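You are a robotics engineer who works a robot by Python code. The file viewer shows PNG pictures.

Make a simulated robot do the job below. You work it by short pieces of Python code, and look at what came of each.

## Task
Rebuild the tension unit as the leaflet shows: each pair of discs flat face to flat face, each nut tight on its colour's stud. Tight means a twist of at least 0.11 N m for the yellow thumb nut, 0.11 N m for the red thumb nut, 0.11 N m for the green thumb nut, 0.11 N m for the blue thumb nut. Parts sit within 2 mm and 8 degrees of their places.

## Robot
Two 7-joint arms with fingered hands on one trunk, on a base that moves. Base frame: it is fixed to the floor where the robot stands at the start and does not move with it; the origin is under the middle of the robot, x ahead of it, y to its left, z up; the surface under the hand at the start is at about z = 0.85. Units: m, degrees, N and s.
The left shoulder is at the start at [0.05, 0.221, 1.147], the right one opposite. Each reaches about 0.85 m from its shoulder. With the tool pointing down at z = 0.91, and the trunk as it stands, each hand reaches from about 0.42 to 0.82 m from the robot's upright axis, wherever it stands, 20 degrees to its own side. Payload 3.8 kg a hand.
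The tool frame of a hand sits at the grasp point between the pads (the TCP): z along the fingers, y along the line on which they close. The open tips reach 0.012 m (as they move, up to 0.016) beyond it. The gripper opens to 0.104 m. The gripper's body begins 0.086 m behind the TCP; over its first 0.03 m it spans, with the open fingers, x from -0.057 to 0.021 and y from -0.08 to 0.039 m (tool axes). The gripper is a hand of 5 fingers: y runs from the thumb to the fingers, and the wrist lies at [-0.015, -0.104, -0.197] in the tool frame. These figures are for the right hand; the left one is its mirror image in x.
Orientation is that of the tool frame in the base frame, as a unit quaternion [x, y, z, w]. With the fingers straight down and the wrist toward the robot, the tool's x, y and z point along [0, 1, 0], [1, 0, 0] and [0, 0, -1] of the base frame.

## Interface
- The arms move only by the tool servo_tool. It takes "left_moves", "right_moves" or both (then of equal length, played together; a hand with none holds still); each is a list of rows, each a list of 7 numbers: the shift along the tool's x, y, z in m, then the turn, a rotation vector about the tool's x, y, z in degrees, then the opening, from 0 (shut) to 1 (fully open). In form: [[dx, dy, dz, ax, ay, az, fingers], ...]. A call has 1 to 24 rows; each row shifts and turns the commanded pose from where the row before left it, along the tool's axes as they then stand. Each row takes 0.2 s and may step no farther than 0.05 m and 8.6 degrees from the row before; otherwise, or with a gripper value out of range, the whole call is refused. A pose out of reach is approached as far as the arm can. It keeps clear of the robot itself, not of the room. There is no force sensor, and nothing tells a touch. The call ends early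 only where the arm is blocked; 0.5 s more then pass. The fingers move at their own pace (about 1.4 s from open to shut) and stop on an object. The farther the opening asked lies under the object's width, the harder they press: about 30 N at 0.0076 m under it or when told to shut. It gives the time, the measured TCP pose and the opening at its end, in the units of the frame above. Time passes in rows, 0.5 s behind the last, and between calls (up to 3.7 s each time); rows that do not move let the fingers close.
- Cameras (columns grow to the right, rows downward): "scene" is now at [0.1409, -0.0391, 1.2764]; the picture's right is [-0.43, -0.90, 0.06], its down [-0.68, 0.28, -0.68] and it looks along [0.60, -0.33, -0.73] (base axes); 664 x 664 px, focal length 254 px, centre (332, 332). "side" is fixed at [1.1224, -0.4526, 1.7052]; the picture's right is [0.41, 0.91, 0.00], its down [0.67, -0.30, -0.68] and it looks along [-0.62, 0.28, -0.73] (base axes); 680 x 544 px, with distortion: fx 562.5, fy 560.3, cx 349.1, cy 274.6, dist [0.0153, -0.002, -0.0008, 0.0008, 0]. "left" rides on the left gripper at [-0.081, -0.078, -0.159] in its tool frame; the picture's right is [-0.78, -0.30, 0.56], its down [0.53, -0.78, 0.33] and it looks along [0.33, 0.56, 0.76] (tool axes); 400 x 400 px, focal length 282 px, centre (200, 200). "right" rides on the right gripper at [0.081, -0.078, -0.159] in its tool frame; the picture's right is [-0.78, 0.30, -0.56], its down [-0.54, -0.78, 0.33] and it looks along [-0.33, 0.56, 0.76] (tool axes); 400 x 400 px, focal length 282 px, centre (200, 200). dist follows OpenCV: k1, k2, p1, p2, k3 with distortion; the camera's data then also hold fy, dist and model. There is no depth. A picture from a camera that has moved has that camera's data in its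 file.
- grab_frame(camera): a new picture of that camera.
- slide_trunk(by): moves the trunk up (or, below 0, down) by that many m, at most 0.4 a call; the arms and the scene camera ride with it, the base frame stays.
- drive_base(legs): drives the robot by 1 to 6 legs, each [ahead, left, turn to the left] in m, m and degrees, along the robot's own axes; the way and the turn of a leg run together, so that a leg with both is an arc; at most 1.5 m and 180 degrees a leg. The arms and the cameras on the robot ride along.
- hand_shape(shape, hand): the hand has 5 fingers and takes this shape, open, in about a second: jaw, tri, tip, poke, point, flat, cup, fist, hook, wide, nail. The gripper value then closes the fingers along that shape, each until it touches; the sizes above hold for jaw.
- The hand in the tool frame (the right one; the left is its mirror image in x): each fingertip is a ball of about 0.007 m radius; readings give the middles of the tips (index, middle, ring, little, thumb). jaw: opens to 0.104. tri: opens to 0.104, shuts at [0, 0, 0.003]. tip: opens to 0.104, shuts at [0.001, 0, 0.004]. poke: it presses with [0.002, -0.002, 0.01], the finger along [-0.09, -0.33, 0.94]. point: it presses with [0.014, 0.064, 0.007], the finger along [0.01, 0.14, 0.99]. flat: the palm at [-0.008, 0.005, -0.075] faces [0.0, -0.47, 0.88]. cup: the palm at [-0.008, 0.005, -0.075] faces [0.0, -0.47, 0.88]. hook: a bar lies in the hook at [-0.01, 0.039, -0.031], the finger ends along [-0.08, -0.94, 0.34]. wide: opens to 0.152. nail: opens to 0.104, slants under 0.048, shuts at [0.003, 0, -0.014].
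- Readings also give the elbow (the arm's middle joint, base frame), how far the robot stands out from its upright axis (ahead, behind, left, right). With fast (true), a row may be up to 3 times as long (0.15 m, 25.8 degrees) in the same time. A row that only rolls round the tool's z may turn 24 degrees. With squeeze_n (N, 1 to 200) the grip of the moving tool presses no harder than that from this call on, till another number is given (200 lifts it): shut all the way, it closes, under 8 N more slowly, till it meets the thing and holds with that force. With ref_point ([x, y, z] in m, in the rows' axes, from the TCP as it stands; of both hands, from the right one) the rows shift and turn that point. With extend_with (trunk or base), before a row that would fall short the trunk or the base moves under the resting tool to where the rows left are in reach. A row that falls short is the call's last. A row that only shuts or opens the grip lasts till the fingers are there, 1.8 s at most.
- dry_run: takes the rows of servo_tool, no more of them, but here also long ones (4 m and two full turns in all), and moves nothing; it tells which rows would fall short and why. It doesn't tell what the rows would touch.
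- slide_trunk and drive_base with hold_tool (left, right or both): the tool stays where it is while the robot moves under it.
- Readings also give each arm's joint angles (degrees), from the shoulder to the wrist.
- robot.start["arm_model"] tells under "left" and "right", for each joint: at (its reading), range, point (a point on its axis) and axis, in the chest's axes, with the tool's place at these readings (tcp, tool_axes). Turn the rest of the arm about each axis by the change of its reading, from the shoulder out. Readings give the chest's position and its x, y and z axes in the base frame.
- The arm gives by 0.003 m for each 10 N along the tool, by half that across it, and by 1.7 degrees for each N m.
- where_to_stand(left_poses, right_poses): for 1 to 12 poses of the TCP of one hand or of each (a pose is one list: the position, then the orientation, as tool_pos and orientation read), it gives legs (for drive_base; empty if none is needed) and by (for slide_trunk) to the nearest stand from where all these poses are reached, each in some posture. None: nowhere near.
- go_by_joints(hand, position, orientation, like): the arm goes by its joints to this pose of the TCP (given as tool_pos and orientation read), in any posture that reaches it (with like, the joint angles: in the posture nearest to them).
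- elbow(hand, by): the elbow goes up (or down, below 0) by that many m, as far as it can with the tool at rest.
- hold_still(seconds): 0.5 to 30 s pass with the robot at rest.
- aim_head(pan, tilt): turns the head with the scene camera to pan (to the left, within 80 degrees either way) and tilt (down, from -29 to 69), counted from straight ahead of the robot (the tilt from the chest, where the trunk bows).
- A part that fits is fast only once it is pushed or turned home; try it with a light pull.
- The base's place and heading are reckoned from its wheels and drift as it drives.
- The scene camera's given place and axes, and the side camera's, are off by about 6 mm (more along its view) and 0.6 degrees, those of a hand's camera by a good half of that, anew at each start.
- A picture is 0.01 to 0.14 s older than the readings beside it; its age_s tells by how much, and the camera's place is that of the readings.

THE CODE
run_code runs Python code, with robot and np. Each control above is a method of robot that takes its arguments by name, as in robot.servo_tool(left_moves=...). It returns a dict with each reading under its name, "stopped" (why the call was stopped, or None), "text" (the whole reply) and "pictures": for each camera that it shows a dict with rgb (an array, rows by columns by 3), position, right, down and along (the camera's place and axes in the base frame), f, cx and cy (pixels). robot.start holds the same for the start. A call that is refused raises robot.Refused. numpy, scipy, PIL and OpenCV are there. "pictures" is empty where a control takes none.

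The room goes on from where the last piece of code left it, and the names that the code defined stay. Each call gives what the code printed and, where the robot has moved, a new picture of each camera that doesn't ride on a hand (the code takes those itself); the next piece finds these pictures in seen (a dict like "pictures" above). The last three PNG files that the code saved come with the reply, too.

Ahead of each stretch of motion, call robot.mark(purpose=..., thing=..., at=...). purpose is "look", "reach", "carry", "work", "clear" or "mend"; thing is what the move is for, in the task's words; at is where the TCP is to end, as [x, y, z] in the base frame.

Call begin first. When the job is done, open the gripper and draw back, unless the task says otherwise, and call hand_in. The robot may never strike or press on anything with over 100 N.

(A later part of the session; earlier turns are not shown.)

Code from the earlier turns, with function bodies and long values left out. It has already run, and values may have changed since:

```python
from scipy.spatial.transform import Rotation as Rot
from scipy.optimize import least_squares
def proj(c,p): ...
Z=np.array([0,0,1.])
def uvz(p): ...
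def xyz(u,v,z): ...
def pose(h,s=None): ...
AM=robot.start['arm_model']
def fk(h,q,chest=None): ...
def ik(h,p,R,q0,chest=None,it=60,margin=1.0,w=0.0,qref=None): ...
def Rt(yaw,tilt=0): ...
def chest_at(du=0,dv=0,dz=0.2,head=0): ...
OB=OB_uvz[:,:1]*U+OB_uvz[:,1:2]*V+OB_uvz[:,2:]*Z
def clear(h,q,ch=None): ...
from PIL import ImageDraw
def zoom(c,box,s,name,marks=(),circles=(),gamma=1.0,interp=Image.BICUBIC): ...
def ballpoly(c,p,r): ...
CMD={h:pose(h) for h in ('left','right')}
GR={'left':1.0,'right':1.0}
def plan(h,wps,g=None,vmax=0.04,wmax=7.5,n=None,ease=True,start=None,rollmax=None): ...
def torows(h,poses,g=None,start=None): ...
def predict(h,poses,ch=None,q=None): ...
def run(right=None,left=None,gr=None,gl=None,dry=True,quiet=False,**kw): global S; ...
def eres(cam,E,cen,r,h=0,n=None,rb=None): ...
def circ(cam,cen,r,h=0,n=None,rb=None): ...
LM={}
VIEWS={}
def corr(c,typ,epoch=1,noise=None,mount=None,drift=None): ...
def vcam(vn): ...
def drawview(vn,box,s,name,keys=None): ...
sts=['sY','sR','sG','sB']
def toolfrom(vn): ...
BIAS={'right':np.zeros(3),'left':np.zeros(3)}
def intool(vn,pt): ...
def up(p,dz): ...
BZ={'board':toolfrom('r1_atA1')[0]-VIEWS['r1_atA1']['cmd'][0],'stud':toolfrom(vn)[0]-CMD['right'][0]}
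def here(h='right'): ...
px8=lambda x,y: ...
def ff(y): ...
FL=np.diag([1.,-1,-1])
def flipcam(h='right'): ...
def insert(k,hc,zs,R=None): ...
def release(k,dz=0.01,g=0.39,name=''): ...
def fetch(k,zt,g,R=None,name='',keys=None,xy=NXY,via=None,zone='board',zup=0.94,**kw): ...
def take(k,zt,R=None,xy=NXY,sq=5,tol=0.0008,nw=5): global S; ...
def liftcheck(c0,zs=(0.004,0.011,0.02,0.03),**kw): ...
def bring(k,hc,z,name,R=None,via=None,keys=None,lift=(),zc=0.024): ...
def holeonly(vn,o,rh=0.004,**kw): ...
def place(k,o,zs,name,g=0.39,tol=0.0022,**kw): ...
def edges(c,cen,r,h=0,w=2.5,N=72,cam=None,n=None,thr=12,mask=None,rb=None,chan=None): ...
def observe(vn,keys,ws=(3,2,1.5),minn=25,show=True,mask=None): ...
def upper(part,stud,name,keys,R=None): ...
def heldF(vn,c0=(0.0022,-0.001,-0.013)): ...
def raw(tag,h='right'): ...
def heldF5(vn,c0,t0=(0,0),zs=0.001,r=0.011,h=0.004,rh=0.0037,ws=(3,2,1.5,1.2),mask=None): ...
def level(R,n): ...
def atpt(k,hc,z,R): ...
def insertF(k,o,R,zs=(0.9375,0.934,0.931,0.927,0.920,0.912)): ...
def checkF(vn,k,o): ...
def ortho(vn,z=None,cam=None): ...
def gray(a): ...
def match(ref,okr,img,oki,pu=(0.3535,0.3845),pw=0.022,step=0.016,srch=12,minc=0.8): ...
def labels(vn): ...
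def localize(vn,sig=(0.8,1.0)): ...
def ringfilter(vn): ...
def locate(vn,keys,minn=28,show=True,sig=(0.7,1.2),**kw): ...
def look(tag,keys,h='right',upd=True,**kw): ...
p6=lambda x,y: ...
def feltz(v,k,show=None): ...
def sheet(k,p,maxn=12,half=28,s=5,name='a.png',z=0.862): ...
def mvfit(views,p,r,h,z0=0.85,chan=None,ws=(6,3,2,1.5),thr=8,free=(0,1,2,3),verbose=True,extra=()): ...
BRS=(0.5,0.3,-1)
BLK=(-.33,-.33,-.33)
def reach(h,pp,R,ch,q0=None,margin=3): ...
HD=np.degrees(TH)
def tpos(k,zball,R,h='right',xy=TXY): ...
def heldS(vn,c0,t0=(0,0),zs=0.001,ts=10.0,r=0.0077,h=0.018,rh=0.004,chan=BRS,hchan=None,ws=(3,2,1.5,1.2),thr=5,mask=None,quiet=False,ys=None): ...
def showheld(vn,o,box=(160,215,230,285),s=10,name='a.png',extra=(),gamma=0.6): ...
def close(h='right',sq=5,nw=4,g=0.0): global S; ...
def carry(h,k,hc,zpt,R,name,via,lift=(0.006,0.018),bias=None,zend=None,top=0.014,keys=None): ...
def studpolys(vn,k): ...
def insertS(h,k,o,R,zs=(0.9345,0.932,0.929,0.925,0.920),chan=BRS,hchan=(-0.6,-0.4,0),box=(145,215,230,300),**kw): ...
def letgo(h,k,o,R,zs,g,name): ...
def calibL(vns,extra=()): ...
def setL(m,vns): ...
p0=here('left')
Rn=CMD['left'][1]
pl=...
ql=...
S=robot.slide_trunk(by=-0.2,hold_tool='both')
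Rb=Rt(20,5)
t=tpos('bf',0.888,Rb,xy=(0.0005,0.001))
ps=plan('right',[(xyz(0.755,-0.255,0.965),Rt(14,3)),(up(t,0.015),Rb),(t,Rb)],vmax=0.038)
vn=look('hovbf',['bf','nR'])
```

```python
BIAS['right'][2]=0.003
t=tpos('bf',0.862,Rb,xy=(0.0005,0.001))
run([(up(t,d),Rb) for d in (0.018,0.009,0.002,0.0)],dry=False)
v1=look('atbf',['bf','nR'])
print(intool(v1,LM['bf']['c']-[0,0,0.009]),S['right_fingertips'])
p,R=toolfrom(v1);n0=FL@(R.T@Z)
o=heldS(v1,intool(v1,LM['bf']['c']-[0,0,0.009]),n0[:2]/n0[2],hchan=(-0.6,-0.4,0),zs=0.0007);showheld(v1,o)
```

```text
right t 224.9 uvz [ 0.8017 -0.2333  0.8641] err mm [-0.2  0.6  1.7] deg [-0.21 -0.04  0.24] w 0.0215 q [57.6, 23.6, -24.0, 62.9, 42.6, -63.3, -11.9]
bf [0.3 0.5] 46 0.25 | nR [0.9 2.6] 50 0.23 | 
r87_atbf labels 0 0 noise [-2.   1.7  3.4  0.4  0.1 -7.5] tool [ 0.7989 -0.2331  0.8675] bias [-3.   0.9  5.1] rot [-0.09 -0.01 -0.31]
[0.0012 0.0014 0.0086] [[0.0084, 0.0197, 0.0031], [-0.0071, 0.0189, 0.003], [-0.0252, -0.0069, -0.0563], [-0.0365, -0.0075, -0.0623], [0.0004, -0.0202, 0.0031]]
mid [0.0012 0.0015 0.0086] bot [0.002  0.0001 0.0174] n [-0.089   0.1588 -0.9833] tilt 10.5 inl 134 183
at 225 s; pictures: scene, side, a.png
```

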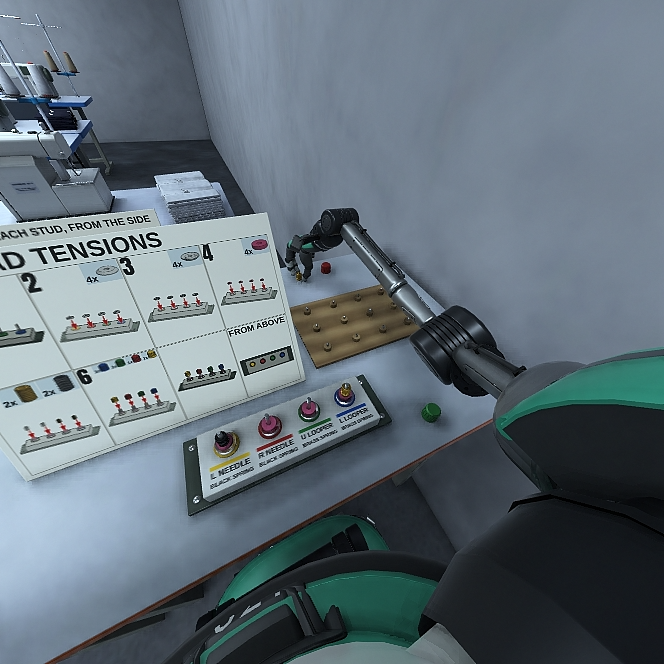

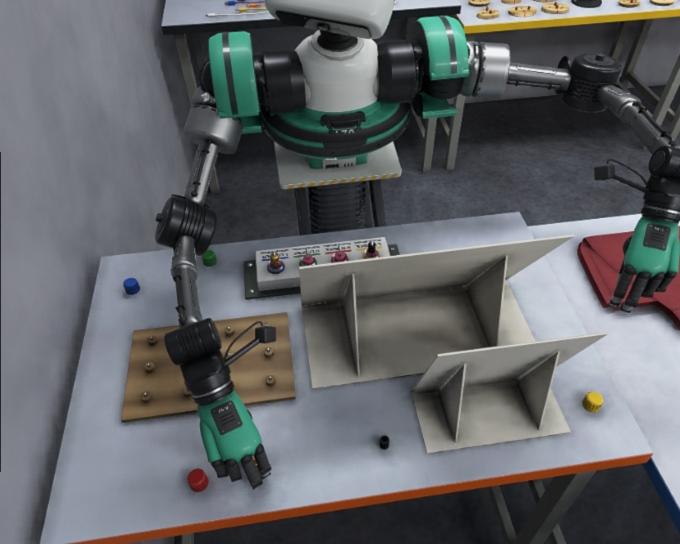

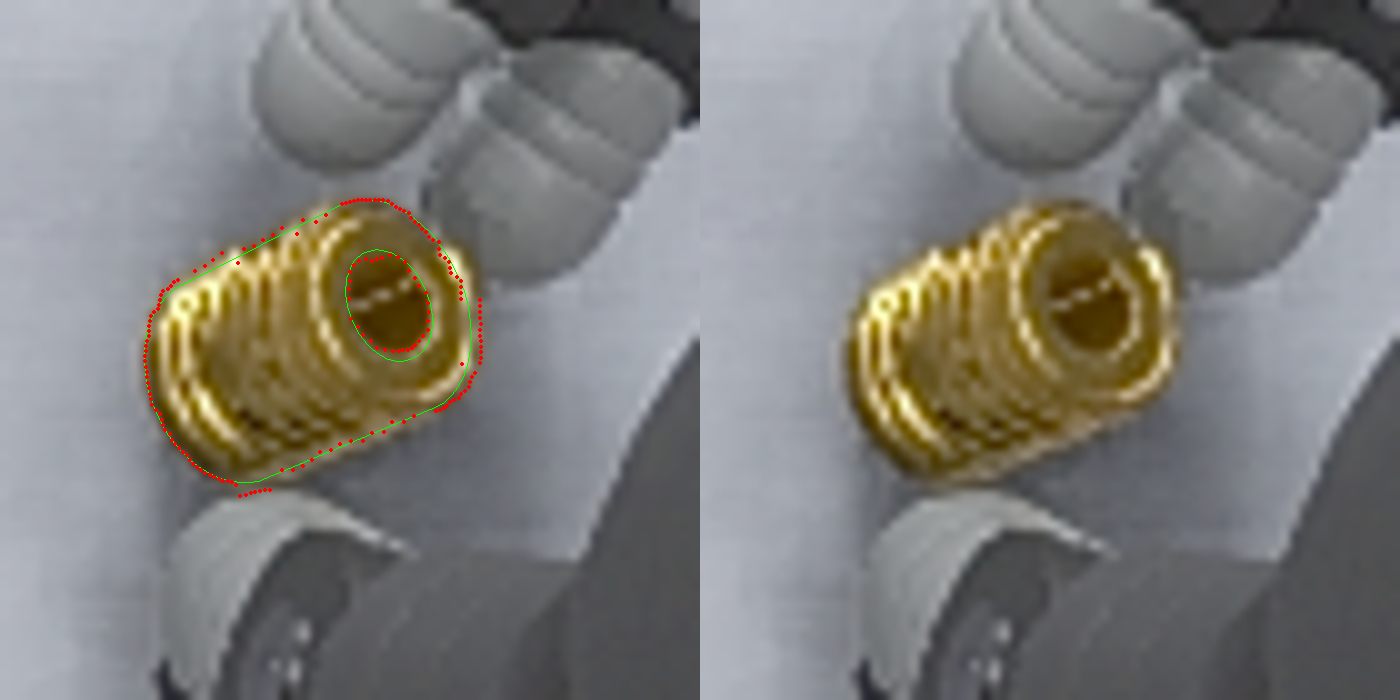

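```python
def fitsize(vn,zmid,n,c0,chan,r=0.0077,h=0.018,thr=5):
    v=VIEWS[vn];cam=flipcam(v['typ']);nn=FL@n;x=np.array([*(FL@np.array(c0))[:2]*1e3,r*1e3,h*1e3]);zb=-(zmid+0.009)
    top=lambda y:np.r_[y[:2]*1e-3,zb]+nn*y[3]*1e-3
    for w in (4,2,1.5,1.2):
        E=edges(v['c'],top(x),x[2]*1e-3,x[3]*1e-3,w,N=120,cam=cam,n=nn,thr=thr,chan=chan)
        x=least_squares(lambda y:eres(cam,E,top(y),y[2]*1e-3,y[3]*1e-3,nn),x,loss='cauchy',f_scale=0.25*w).x
    print(vn,'bottom xy',(FL@np.r_[x[:2],0])[:2].round(1),'r,h',x[2:].round(2))
nz=Rb.T@Z
for zm in (0.0054,0.0086): fitsize(v1,zm,nz,(0.002,0,0),BRS)
fitsize('r86_hovbf',0.0054+0.0285,nz,(0.001,-0.003,0),BRS)
fitsize('r75_atbn',0.008,-Z,(0.0005,0.001,0),BRS)
fitsize('r74_hovbn',0.0572,-Z,(0.0,0.001,0),BRS)
fitsize('l81_atkn',0.0066,-Z,(0.0,0.001,0),BLK,thr=3)
fitsize('l80_hovkn',0.0656,-Z,(0.0,0.002,0),BLK,thr=3)
SD=robot.grab_frame(camera='side')['pictures']['side'];sd=corr(SD,'side')
p,R=pose('right');u=proj(sd,LM['bf']['c']).round().astype(int)
zoom(SD,(u[0]-30,u[1]-30,u[0]+30,u[1]+30),14,'a.png',circles=[circ(sd,LM['bf']['c'],0.0077,0.018)]+[ballpoly(sd,p+R@np.array(S['right_fingertips'][i]),0.007) for i in (0,1,4)],gamma=0.7);
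```

```text
r87_atbf bottom xy [ 2.3 -1. ] r,h [ 7.82 18.57]
r87_atbf bottom xy [0.9 0.5] r,h [ 7.96 18.91]
r86_hovbf bottom xy [-1.  -1.8] r,h [ 7.71 18.75]
r75_atbn bottom xy [-0.1  1. ] r,h [ 8.25 16.06]
r74_hovbn bottom xy [-0.7  1.2] r,h [ 7.81 17.55]
l81_atkn bottom xy [0.1 0.8] r,h [ 7.52 18.57]
l80_hovkn bottom xy [0.3 1.8] r,h [ 7.66 17.68]
at 225 s; pictures: a.png
```

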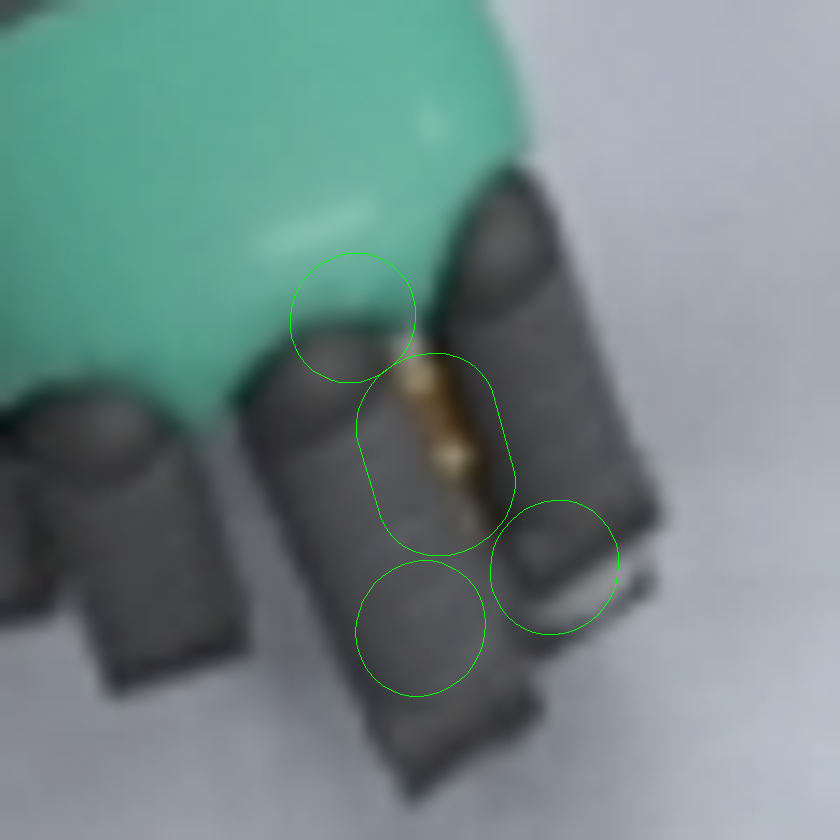

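```python
def closeat(h,dxy,sq=5,nw=4,dz=0.0):
    global S
    p,R=CMD[h];d=R@np.r_[dxy,0];d[2]=dz
    rows=torows(h,[(p+d,R)]);CMD[h]=(p+d,R)
    S=robot.servo_tool(**{h+'_moves':rows+[[0,0,0,0,0,0,0.0]]*nw},squeeze_n=sq);GR[h]=0.0
    print('t',S['time_s'],'w',S[h+'_gripper_width'],S[h+'_fingertips'][0],S[h+'_fingertips'][1],S[h+'_fingertips'][4],S['stopped'])
closeat('right',(0.001,-0.0017))
v2=raw('shutbf')
o1=heldS(v2,(0.0013,0.002,0.0052),(0,-0.087),h=0.0186,r=0.0078,hchan=(-0.6,-0.4,0),zs=0.0005);showheld(v2,o1)
print(pose('right')[0][2])
```

```text
t 226.7 w 0.0039 [0.0102, 0.0096, 0.0052] [-0.0082, 0.0102, 0.0036] [-0.001, -0.0127, 0.0031] None
mid [-0.0009  0.0013  0.0053] bot [-0.0013  0.0009  0.0146] n [ 0.0466  0.0435 -0.998 ] tilt 3.7 inl 95 151
0.8647
at 227 s; pictures: scene, side, a.png
```

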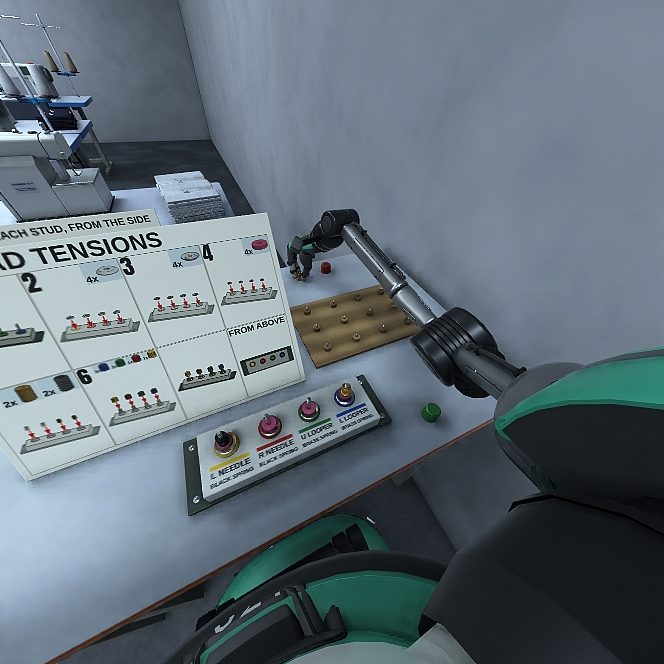

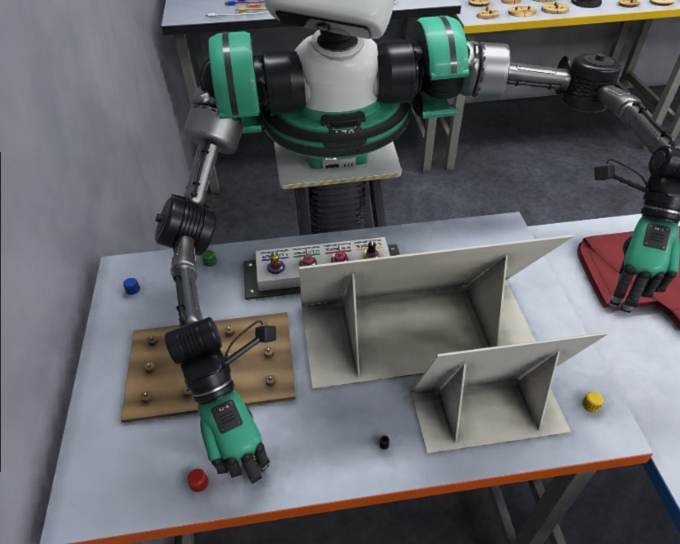

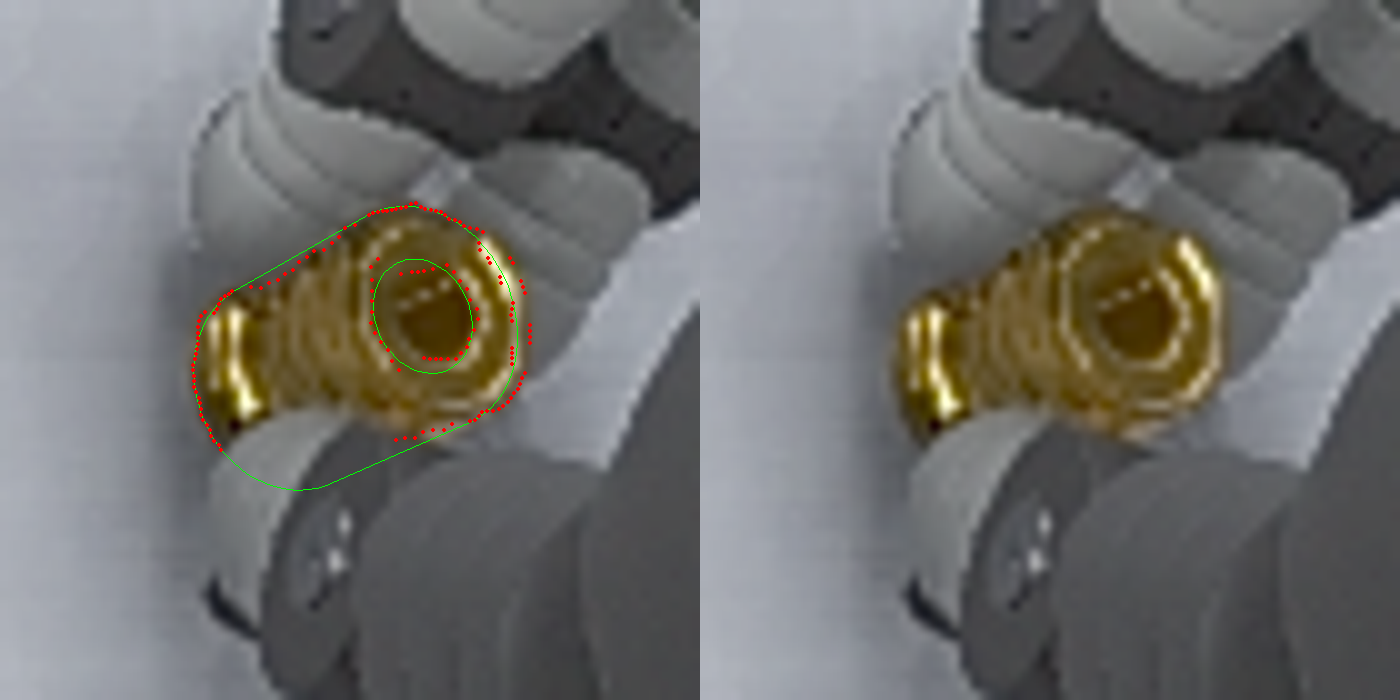

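```python
def trace(h,ps,ch=None,q=None):
    q=np.array(S[h+'_joint angles'] if q is None else q)
    for p,R in ps:
        q,e,pts=ik(h,p,R,q,ch);print(uvz(p).round(3),q.round(),round(e,4),clear(h,q,ch),'elb',uvz(pts[3]).round(2))
Rv=level(Rt(100),o1['n']+np.array([-0.02,0.02,0]))
via=[(xyz(0.76,-0.245,0.925),Rt(28,5)),(xyz(0.58,-0.25,0.97),Rt(65,4)),(xyz(0.46,-0.17,0.98),Rt(92,4))]
t=atpt('sG',o1['bot'],0.9365,Rv)
ps=plan('right',via+[(up(t,0.014),Rv),(t,Rv)],vmax=0.036)
trace('right',ps)
print(robot.dry_run(right_moves=torows('right',ps))['text'])
```

```text
[ 0.791 -0.236  0.883] [ 57.  25. -23.  66.  45. -67. -13.] 0.0 (np.float64(0.061), 'cam') elb [ 0.37 -0.33  0.99]
[ 0.778 -0.24   0.905] [ 57.  27. -22.  71.  47. -70. -14.] 0.0 (np.float64(0.057), 'cam') elb [ 0.36 -0.34  1.  ]
[ 0.762 -0.244  0.923] [ 56.  30. -21.  75.  50. -74. -16.] 0.0 (np.float64(0.062), 'cam') elb [ 0.36 -0.35  1.  ]
[ 0.741 -0.249  0.935] [ 55.  32. -19.  79.  56. -77. -20.] 0.0 (np.float64(0.079), 'cam') elb [ 0.35 -0.37  1.  ]
[ 0.712 -0.253  0.945] [ 52.  36. -17.  84.  61. -81. -24.] 0.0 (np.float64(0.083), 'upper') elb [ 0.33 -0.38  0.99]
[ 0.677 -0.255  0.954] [ 48.  39. -14.  90.  67. -85. -28.] 0.0 (np.float64(0.08), 'upper') elb [ 0.32 -0.4   0.99]
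[ 0.64  -0.255  0.961] [ 44.  42. -10.  96.  74. -89. -31.] 0.0 (np.float64(0.077), 'upper') elb [ 0.3  -0.41  0.99]
[ 0.603 -0.253  0.967] [ 40.  44.  -7. 102.  80. -92. -34.] 0.0 (np.float64(0.075), 'upper') elb [ 0.28 -0.42  0.98]
[ 0.572 -0.248  0.971] [ 37.  46.  -5. 106.  85. -95. -38.] 0.0 (np.float64(0.07), 'fing') elb [ 0.27 -0.43  0.98]
[ 0.541 -0.235  0.975] [ 34.  47.  -3. 111.  89. -97. -39.] 0.0 (np.float64(0.063), 'fing') elb [ 0.26 -0.43  0.98]
[ 0.511 -0.214  0.977] [ 32.  46.  -3. 116.  92. -99. -40.] 0.0 (np.float64(0.049), 'fing') elb [ 0.25 -0.43  0.98]
[ 0.484 -0.191  0.979] [  31.   46.   -4.  121.   94. -101.  -40.] 0.0 (np.float64(0.046), 'fing') elb [ 0.25 -0.43  0.97]
[ 0.46 -0.17  0.98] [  32.   44.   -6.  124.   96. -102.  -40.] 0.0 (np.float64(0.059), 'upper') elb [ 0.26 -0.42  0.97]
[ 0.436 -0.144  0.978] [  31.   43.   -8.  129.   96. -101.  -37.] 0.0 (np.float64(0.053), 'upper') elb [ 0.26 -0.42  0.96]
[ 0.415 -0.12   0.974] [  32.   42.  -12.  133.   95. -101.  -34.] 0.0 (np.float64(0.047), 'upper') elb [ 0.26 -0.41  0.96]
[ 0.404 -0.107  0.967] [  32.   40.  -15.  134.   94. -100.  -34.] 0.0 (np.float64(0.043), 'upper') elb [ 0.26 -0.4   0.95]
[ 0.404 -0.106  0.951] [ 29.  41. -15. 134.  92. -99. -36.] 0.0 (np.float64(0.04), 'upper') elb [ 0.25 -0.4   0.95]
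every row is in reach
right fingertips at the last pose, as now bent (base frame): [[0.352, -0.198, 0.947], [0.37, -0.199, 0.948], [0.385, -0.222, 1.012], [0.397, -0.224, 1.017], [0.361, -0.221, 0.948]]
at 227 s; pictures: scene, side
```

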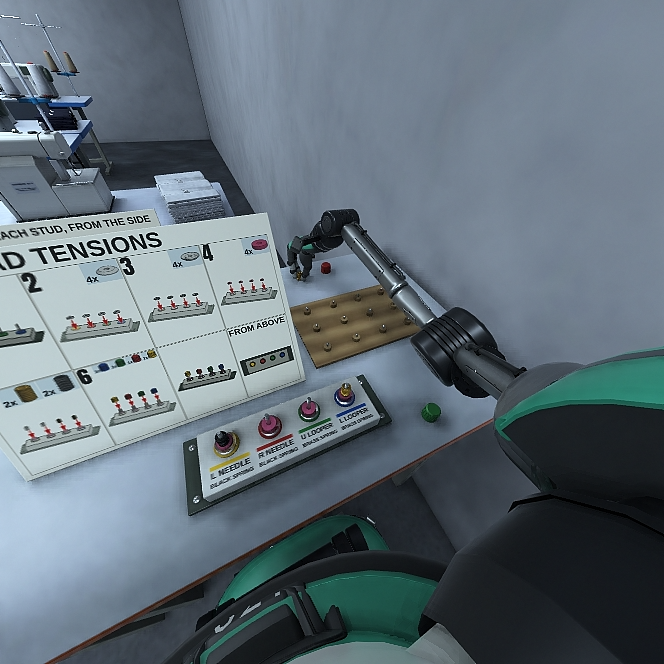

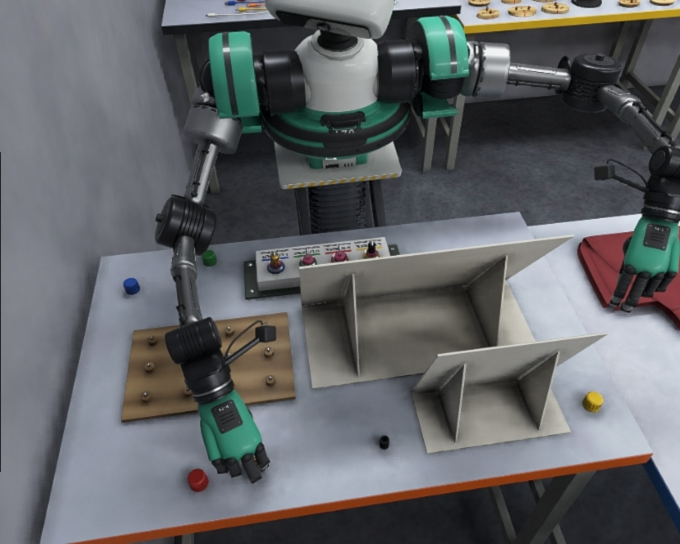

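```python
def swivel(h,q,dz,ch=None):
    q=np.array(q,float);p,R,pts,ax=fk(h,q,ch);z0=pts[3][2]
    for it in range(200):
        pp,RR,pts,ax=fk(h,q,ch)
        if abs(pts[3][2]-z0-dz)<0.002: break
        J=np.r_[np.cross(ax,pp-pts).T,ax.T];nv=np.linalg.svd(J)[2][-1]
        dzq=(fk(h,q+nv*0.5,ch)[2][3][2]-pts[3][2]);q=q+nv*np.sign(dzq)*np.sign(z0+dz-pts[3][2])*0.7
        q=ik(h,p,R,q,ch)[0]
    return q
def sim(h,ps,q,ch=None):
    worst=(9,'',None);em=0;zmin=9
    for p,R in ps:
        q,e,pts=ik(h,p,R,q,ch);c=clear(h,q,ch);em=max(em,e);zmin=min(zmin,pts[3][2])
        if c[0]<worst[0]: worst=(float(c[0]),c[1],uvz(p).round(2))
    return q,worst,round(em,4),round(zmin,3),uvz(pts[3]).round(2)
Rk=Rt(57,10);tk=np.r_[LM['kf']['c'][:2],0.866]
ps1=ps+[(up(t,-0.03),Rv)]
viaK=[(xyz(0.46,-0.17,0.975),Rt(92,4)),(xyz(0.58,-0.235,0.96),Rt(72,7)),(xyz(0.72,-0.21,0.94),Rt(60,10)),(xyz(0.785,-0.11,0.92),Rk),(up(tk,0.03),Rk),(tk,Rk)]
ps2=plan('right',[(up(t,0.01),Rv)]+viaK,start=ps1[-1])
RR_=Rt(95,5);tR=xyz(0.4048,-0.0391,0.952)
ps3=plan('right',viaK[::-1][1:]+[(up(tR,0.015),RR_),(up(tR,-0.03),RR_)],start=ps2[-1])
for dz in (0,0.04,0.08,0.12):
    q=swivel('right',S['right_joint angles'],dz);print('dz',dz,q.round())
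    for P_ in (ps1,ps2,ps3):
        r_=sim('right',P_,q);q=r_[0];print('   ',q.round(),r_[1:])
```

```text
dz 0 [ 57.  24. -24.  64.  42. -64. -12.]
    [ 24.  41. -16. 133.  88. -97. -41.] ((0.039, 'upper', array([ 0.4 , -0.11,  0.92])), np.float64(0.0), np.float64(0.941), array([ 0.23, -0.41,  0.94]))
    [ 70.   4. -30.  39.  61. -62. -49.] ((0.015, 'cam', array([ 0.79, -0.06,  0.91])), np.float64(0.0001), np.float64(0.947), array([ 0.41, -0.22,  1.03]))
    [ 30.  36. -28. 135.  78. -90. -30.] ((0.015, 'cam', array([ 0.79, -0.1 ,  0.92])), np.float64(0.0), np.float64(0.933), array([ 0.26, -0.38,  0.93]))
dz 0.04 [ 66.  34. -47.  64.  58. -55.  -3.]
    [ 43.  64. -39. 133. 102. -74. -43.] ((0.038, 'upper', array([ 0.51, -0.21,  0.98])), np.float64(0.0), np.float64(1.035), array([ 0.25, -0.47,  1.04]))
    [ 75.   9. -49.  39.  79. -56. -46.] ((0.015, 'cam', array([ 0.79, -0.06,  0.91])), np.float64(0.0001), np.float64(1.04), array([ 0.42, -0.24,  1.05]))
    [ 47.  52. -46. 135.  88. -72. -27.] ((0.015, 'cam', array([ 0.79, -0.1 ,  0.92])), np.float64(0.0), np.float64(1.01), array([ 0.28, -0.44,  1.01]))
dz 0.08 [ 76.  40. -69.  64.  71. -47.   2.]
    [ 65.  71. -63. 133. 108. -65. -45.] ((0.03, 'upper', array([ 0.51, -0.21,  0.98])), np.float64(0.0), np.float64(1.075), array([ 0.25, -0.49,  1.09]))
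    [ 80.  12. -67.  39.  96. -50. -46.] ((0.015, 'cam', array([ 0.79, -0.06,  0.91])), np.float64(0.0001), np.float64(1.069), array([ 0.42, -0.25,  1.07]))
    [ 66.  60. -65. 135.  95. -60. -28.] ((0.015, 'cam', array([ 0.79, -0.1 ,  0.92])), np.float64(0.0), np.float64(1.069), array([ 0.3 , -0.46,  1.07]))
dz 0.12 [ 89.  41. -91.  64.  84. -38.   5.]
    [ 86.  73. -85. 133. 113. -59. -48.] ((0.028, 'upper', array([ 0.51, -0.21,  0.98])), np.float64(0.0), np.float64(1.116), array([ 0.26, -0.49,  1.13]))
    [ 86.  14. -85.  39. 114. -45. -48.] ((0.015, 'cam', array([ 0.79, -0.06,  0.91])), np.float64(0.0001), np.float64(1.091), array([ 0.43, -0.26,  1.09]))
    [ 87.  62. -87. 135. 101. -51. -29.] ((0.015, 'cam', array([ 0.79, -0.1 ,  0.92])), np.float64(0.0), np.float64(1.103), array([ 0.3 , -0.46,  1.12]))
at 227 s; pictures: none, as the robot has not moved
```

```python
robot.mark(purpose='carry',thing='brass spring on the green stud',at=[float(x) for x in np.round(np.r_[t[:2],0.922],3)])
p0=here();Rn=CMD['right'][1]
run([(up(p0,0.006),Rn),(up(p0,0.018),Rn),(up(p0,0.026),Rn)],dry=False,quiet=True)
S=robot.elbow(hand='right',by=0.035);print(S['right_joint angles'],uvz(np.array(S['right_elbow'])),uvz(pose('right')[0]-here())*1e3,S['stopped'])
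v3=raw('liftbf');o1b=heldS(v3,o1['mid'],o1['t'],h=0.0186,r=0.0078,hchan=(-0.6,-0.4,0),zs=0.0005)
assert np.linalg.norm(o1b['mid']-o1['mid'])<0.002
Rv=level(Rt(100),o1b['n']+np.array([-0.01,0.01,0]))
via=[(xyz(0.75,-0.245,0.93),Rt(29,5)),(xyz(0.58,-0.245,0.97),Rt(63,4)),(xyz(0.46,-0.165,0.98),Rt(90,4))]
vn=carry('right','sG',o1b['bot'],0.937,Rv,'brass spring on the green stud',via,lift=(),bias=np.array([-0.001,0.001,0.002]))
o2=heldS(vn,o1b['mid'],o1b['t'],h=0.0186,r=0.0078,hchan=(-0.6,-0.4,0),zs=0.0005)
p,R=toolfrom(vn);print('bot - stud',uvz(p+R@o2['bot']-LM['sG']['c']),'axis',uvz(R@o2['n']),S['right_fingertips'],uvz(np.array(S['right_elbow'])))
showheld(vn,o2,box=(145,215,230,300),s=9,extra=studpolys(vn,'sG'))
```

```text
[66.6, 34.2, -44.8, 65.4, 56.9, -58.4, -2.7] [ 0.3715 -0.3656  1.0332] [-0.082   0.1011  1.5005] None
mid [-0.001   0.0014  0.0053] bot [-0.001   0.0006  0.0145] n [-0.0024  0.08   -0.9968] tilt 4.6 inl 107 150
17 [ 42.  64. -32. 135. 104. -75. -42.] 0.0 (np.float64(0.04), 'upper')
right t 232.6 uvz [ 0.4028 -0.1058  0.9489] err mm [-1.9  1.  -0.5] deg [ 0.03 -0.08  0.02] w 0.0042 q [41.5, 64.5, -32.7, 135.4, 104.5, -74.8, -41.9]
sY [-0.  -0.4] 35 0.13 | sR [-0.  -0.1] 28 0.19 | sB [ 0.2 -0. ] 60 0.19 | 
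r90_oversG labels 15 0.03 noise [ 0.7 -2.4  0.8  0.6 -0.7  0.5] tool [ 0.4041 -0.1078  0.9499] bias [-0.6 -1.1  0.5] rot [ 0.05 -0.08  0.04]
stud tip in tool [-0.0006  0.0022  0.0176]
mid [-0.0013  0.0016  0.0054] bot [-0.0013  0.0007  0.0147] n [ 0.0068  0.0968 -0.9953] tilt 5.6 inl 113 153
bot - stud [ 0.001  -0.0016  0.0458] axis [-0.0213  0.0022  0.9998] [[0.0099, 0.0086, 0.0037], [-0.0085, 0.0087, 0.0032], [-0.0246, -0.0067, -0.064], [-0.037, -0.0054, -0.0698], [-0.001, -0.0127, 0.0031]] [ 0.2429 -0.4768  1.046 ]
at 233 s; pictures: scene, side, a.png
```

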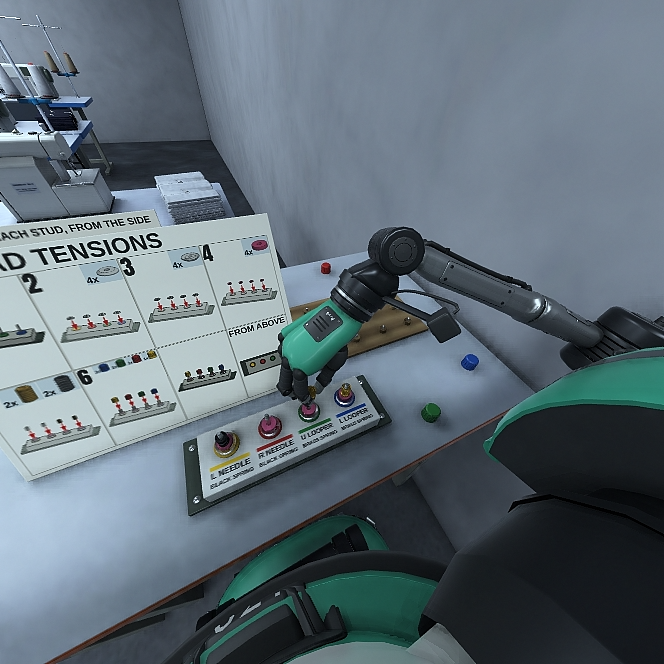

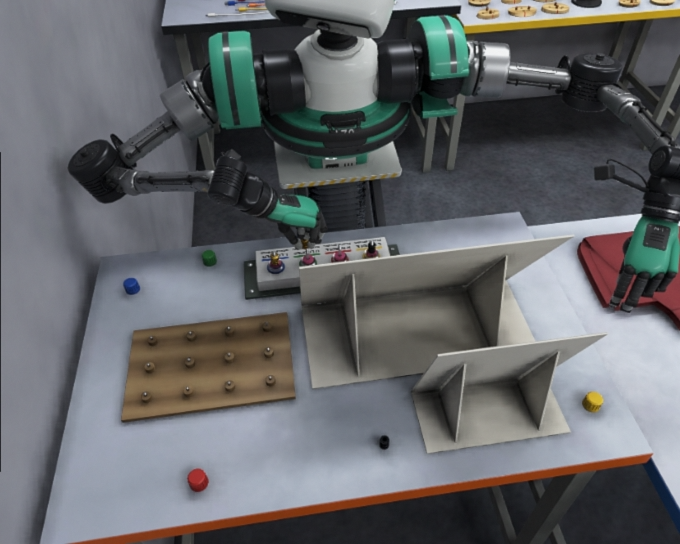

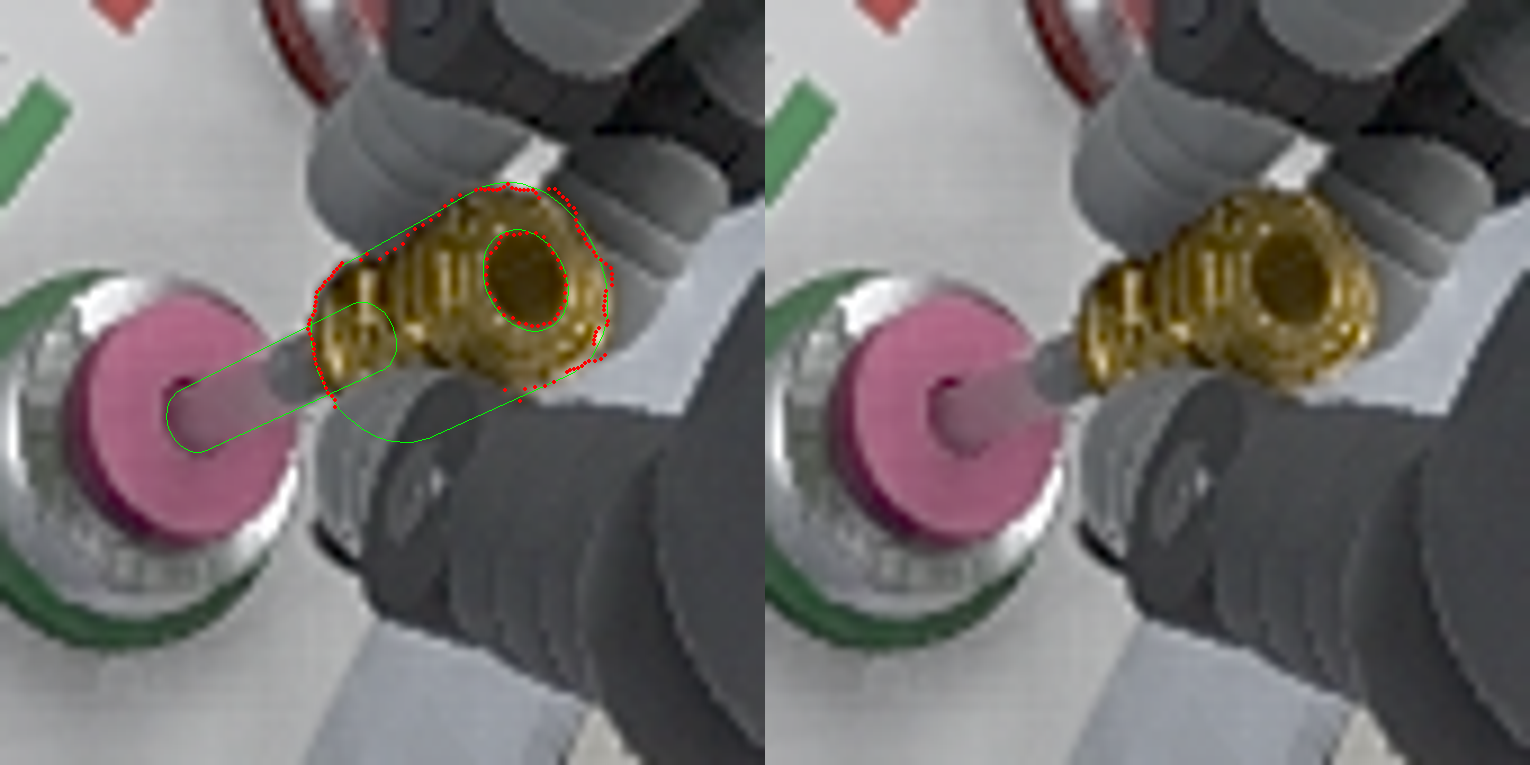

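```python
ok,o3,vn=insertS('right','sG',o2,Rv,zs=(0.9355,0.934,0.932,0.929,0.925,0.920),h=0.0186,r=0.0078) if False else (None,None,None)
def insertS(hd,k,o,R,zs=(0.9345,0.932,0.929,0.925,0.920),chan=BRS,hchan=(-0.6,-0.4,0),box=(145,215,230,300),**kw):
    w0=S[hd+'_gripper_width']
    run(**{hd:[(atpt(k,o['bot'],z,R)-BIAS[hd],R) for z in zs]},dry=False)
    vn=look('in'+k,[x for x in sts if x!=k],h=hd,upd=False,show=False)
    o2=heldS(vn,o['mid'],o['t'],chan=chan,hchan=hchan,zs=0.0007,**kw);p,R_=toolfrom(vn)
    d=uvz(p+R_@o2['bot']-LM[k]['c']);print('bot - stud',d,'dw',round(S[hd+'_gripper_width']-w0,4),'moved',np.round((o2['mid']-o['mid'])*1e3,1))
    showheld(vn,o2,box=box,s=9,extra=studpolys(vn,k))
    return np.hypot(d[0],d[1])<0.002 and np.linalg.norm(o2['mid']-o['mid'])<0.002,o2,vn
ok,o3,vn=insertS('right','sG',o2,Rv,zs=(0.9355,0.934,0.932,0.929,0.925,0.920),h=0.0186,r=0.0078)
print(ok)
```

```text
right t 234.0 uvz [ 0.4033 -0.1046  0.936 ] err mm [-0.5  0.5  2. ] deg [ 0.03 -0.08  0.02] w 0.004 q [39.6, 64.4, -33.9, 135.2, 102.5, -73.3, -43.2]
mid [-0.0016  0.0019  0.0059] bot [-0.0017  0.0011  0.0151] n [ 0.0119  0.0922 -0.9957] tilt 5.3 inl 110 150
bot - stud [0.0008 0.0007 0.0315] dw -0.0002 moved [-0.3  0.3  0.5]
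True
at 234 s; pictures: scene, side, a.png
```

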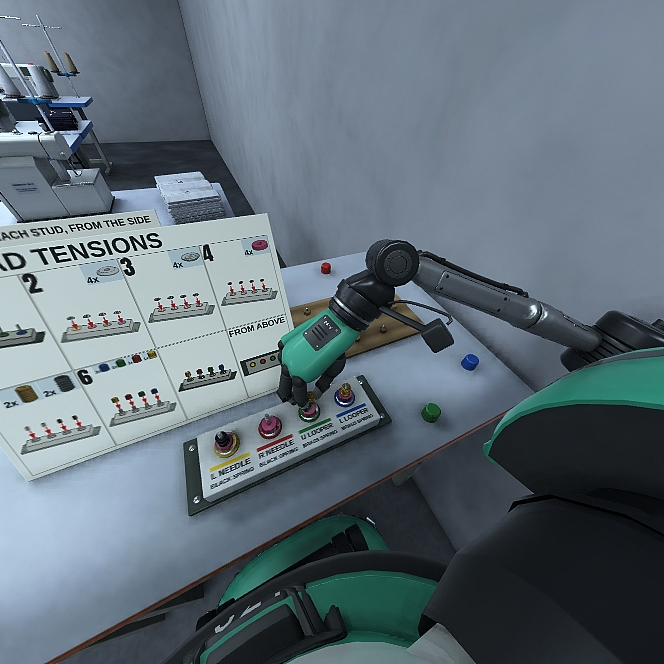

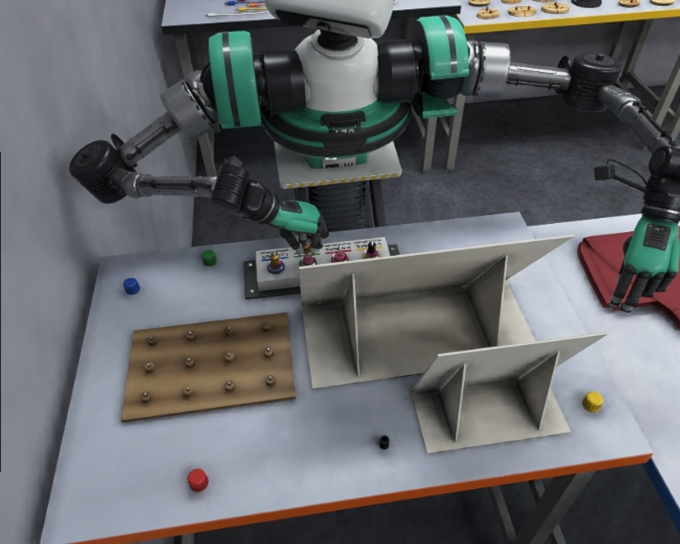

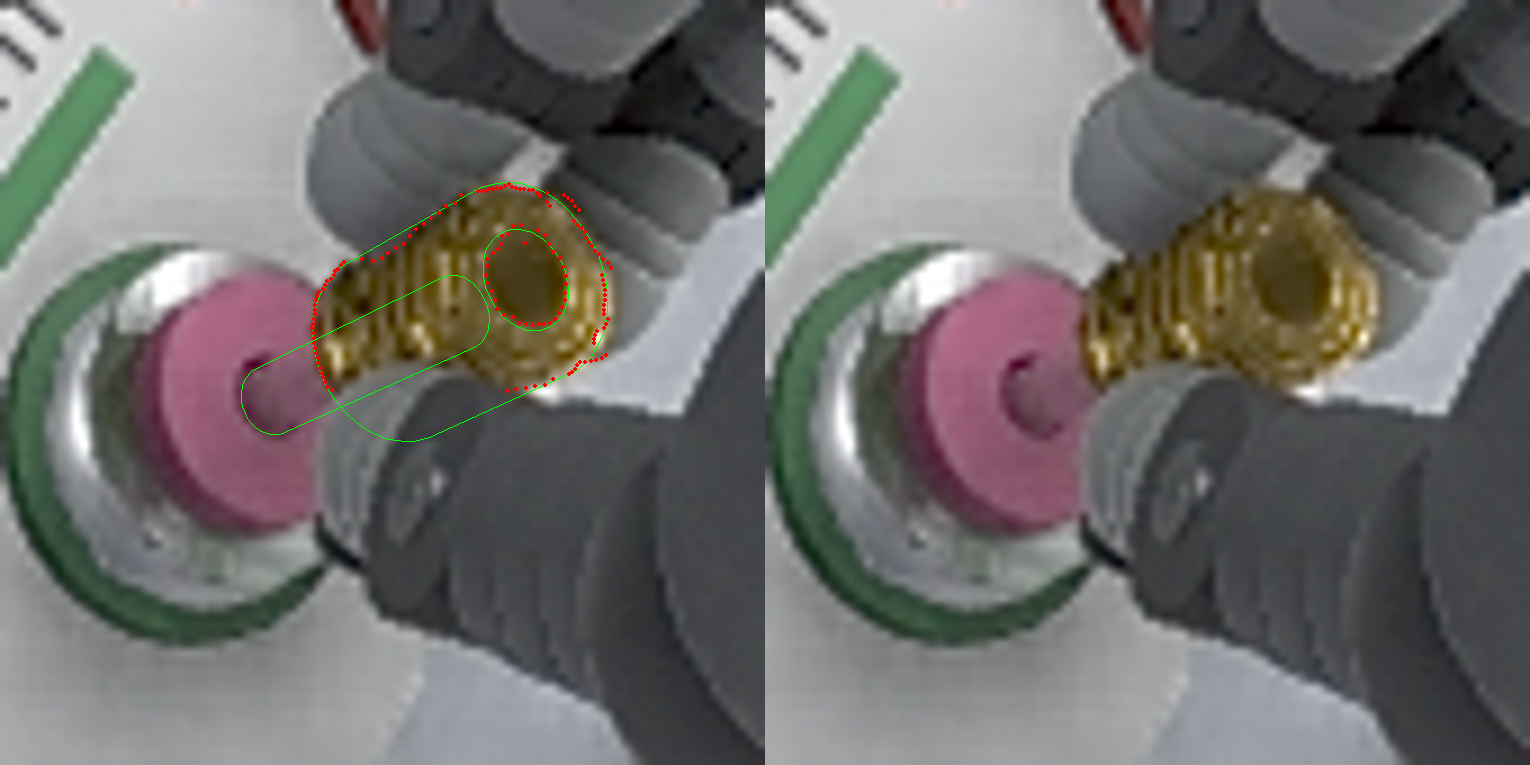

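```python
vn=letgo('right','sG',o3,Rv,(0.914,0.909,0.9055),0.26,'brass spring on the green stud')
cam=vcam(vn)
i1=zoom(VIEWS[vn]['c'],(145,205,245,305),7,None,circles=[circ(cam,np.r_[LM['sG']['c'][:2],0.9215],0.0077,0.018)],gamma=0.7);i1.save('a.png')
SD=robot.grab_frame(camera='side')['pictures']['side'];sd=corr(SD,'side')
im=zoom(SD,(280,220,630,480),4,None);d=ImageDraw.Draw(im)
for u in proj(sd,OB): x,y=(u[0]-280)*4,(u[1]-220)*4;d.point([x,y],fill=(255,0,0));d.point([x+1,y],fill=(255,0,0))
im.save('b.png')
p0=here();Rn=CMD['right'][1]
Rk=Rt(57,10);BK=np.array([-0.001,0.001,0.002])
tk=np.r_[LM['kf']['c'][:2],0.890]-BK
viaK=[(xyz(0.46,-0.165,0.975),Rt(90,5)),(xyz(0.59,-0.24,0.95),Rt(66,7)),(xyz(0.735,-0.215,0.91),Rt(57,10)),(xyz(0.80,-0.12,0.893),Rk)]
ps=plan('right',[(up(p0,0.036),Rn)]+viaK+[(tk,Rk)],vmax=0.04)
trace('right',ps+[(up(tk,-0.025),Rk)])
print(robot.dry_run(right_moves=torows('right',ps+[(up(tk,-0.025),Rk)]))['text'])
```

```text
t 236.6 w 0.0263 [0.0082, 0.021, 0.0046] [-0.0089, 0.0212, 0.0044] [0.0003, -0.0218, 0.003] None
[ 0.404 -0.106  0.947] [ 41.  64. -33. 135. 104. -75. -42.] 0.0 (np.float64(0.055), 'upper') elb [ 0.24 -0.47  1.04]
[ 0.406 -0.109  0.961] [ 43.  65. -31. 135. 106. -75. -40.] 0.0 (np.float64(0.053), 'upper') elb [ 0.25 -0.48  1.05]
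[ 0.425 -0.129  0.97 ] [ 42.  68. -29. 133. 108. -75. -41.] 0.0 (np.float64(0.047), 'upper') elb [ 0.24 -0.48  1.06]
[ 0.452 -0.158  0.975] [ 42.  70. -27. 127. 111. -76. -44.] 0.0 (np.float64(0.042), 'upper') elb [ 0.23 -0.49  1.07]
[ 0.479 -0.181  0.974] [ 42.  71. -26. 123. 111. -75. -44.] 0.0 (np.float64(0.039), 'upper') elb [ 0.23 -0.49  1.07]
[ 0.51  -0.206  0.969] [ 41.  71. -26. 117. 110. -74. -45.] 0.0 (np.float64(0.039), 'upper') elb [ 0.23 -0.49  1.07]
[ 0.544 -0.227  0.962] [ 42.  69. -26. 111. 107. -73. -45.] 0.0 (np.float64(0.043), 'upper') elb [ 0.23 -0.49  1.07]
[ 0.578 -0.24   0.953] [ 45.  66. -28. 105. 103. -72. -43.] 0.0 (np.float64(0.051), 'upper') elb [ 0.25 -0.48  1.06]
[ 0.613 -0.238  0.944] [ 48.  60. -31.  99.  98. -72. -41.] 0.0 (np.float64(0.065), 'upper') elb [ 0.27 -0.46  1.05]
[ 0.652 -0.232  0.933] [ 53.  53. -34.  90.  94. -71. -42.] 0.0 (np.float64(0.086), 'upper') elb [ 0.3  -0.44  1.03]
[ 0.692 -0.225  0.921] [ 58.  47. -36.  81.  90. -71. -44.] 0.0 (np.float64(0.106), 'fing') elb [ 0.32 -0.42  1.03]
[ 0.729 -0.217  0.911] [ 62.  40. -38.  71.  88. -69. -46.] 0.0 (np.float64(0.097), 'fing') elb [ 0.35 -0.39  1.03]
[ 0.759 -0.2    0.904] [ 66.  34. -40.  61.  86. -68. -49.] 0.0001 (np.float64(0.09), 'fing') elb [ 0.37 -0.37  1.04]
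[ 0.782 -0.168  0.899] [ 70.  27. -42.  52.  84. -66. -51.] 0.0001 (np.float64(0.074), 'cam') elb [ 0.39 -0.33  1.04]
[ 0.797 -0.134  0.894] [ 73.  21. -43.  45.  82. -64. -51.] 0.0001 (np.float64(0.052), 'cam') elb [ 0.41 -0.3   1.05]
[ 0.802 -0.106  0.892] [ 75.  17. -44.  42.  81. -63. -51.] 0.0 (np.float64(0.04), 'cam') elb [ 0.42 -0.28  1.06]
[ 0.804 -0.077  0.89 ] [ 75.  14. -45.  40.  80. -61. -49.] 0.0 (np.float64(0.035), 'cam') elb [ 0.42 -0.27  1.06]
[ 0.803 -0.05   0.889] [ 76.  11. -47.  40.  79. -59. -47.] 0.0 (np.float64(0.035), 'cam') elb [ 0.42 -0.25  1.06]
[ 0.798 -0.025  0.888] [ 75.  10. -48.  41.  77. -58. -44.] 0.0 (np.float64(0.026), 'fore') elb [ 0.42 -0.25  1.05]
[ 0.798 -0.025  0.863] [ 74.   9. -48.  38.  78. -56. -47.] 0.0 (np.float64(0.027), 'fore') elb [ 0.42 -0.24  1.05]
every row is in reach
right fingertips at the last pose, as now bent (base frame): [[0.773, -0.213, 0.863], [0.785, -0.227, 0.864], [0.767, -0.264, 0.919], [0.772, -0.274, 0.924], [0.747, -0.248, 0.857]]
at 237 s; pictures: scene, side, a.png, b.png
```

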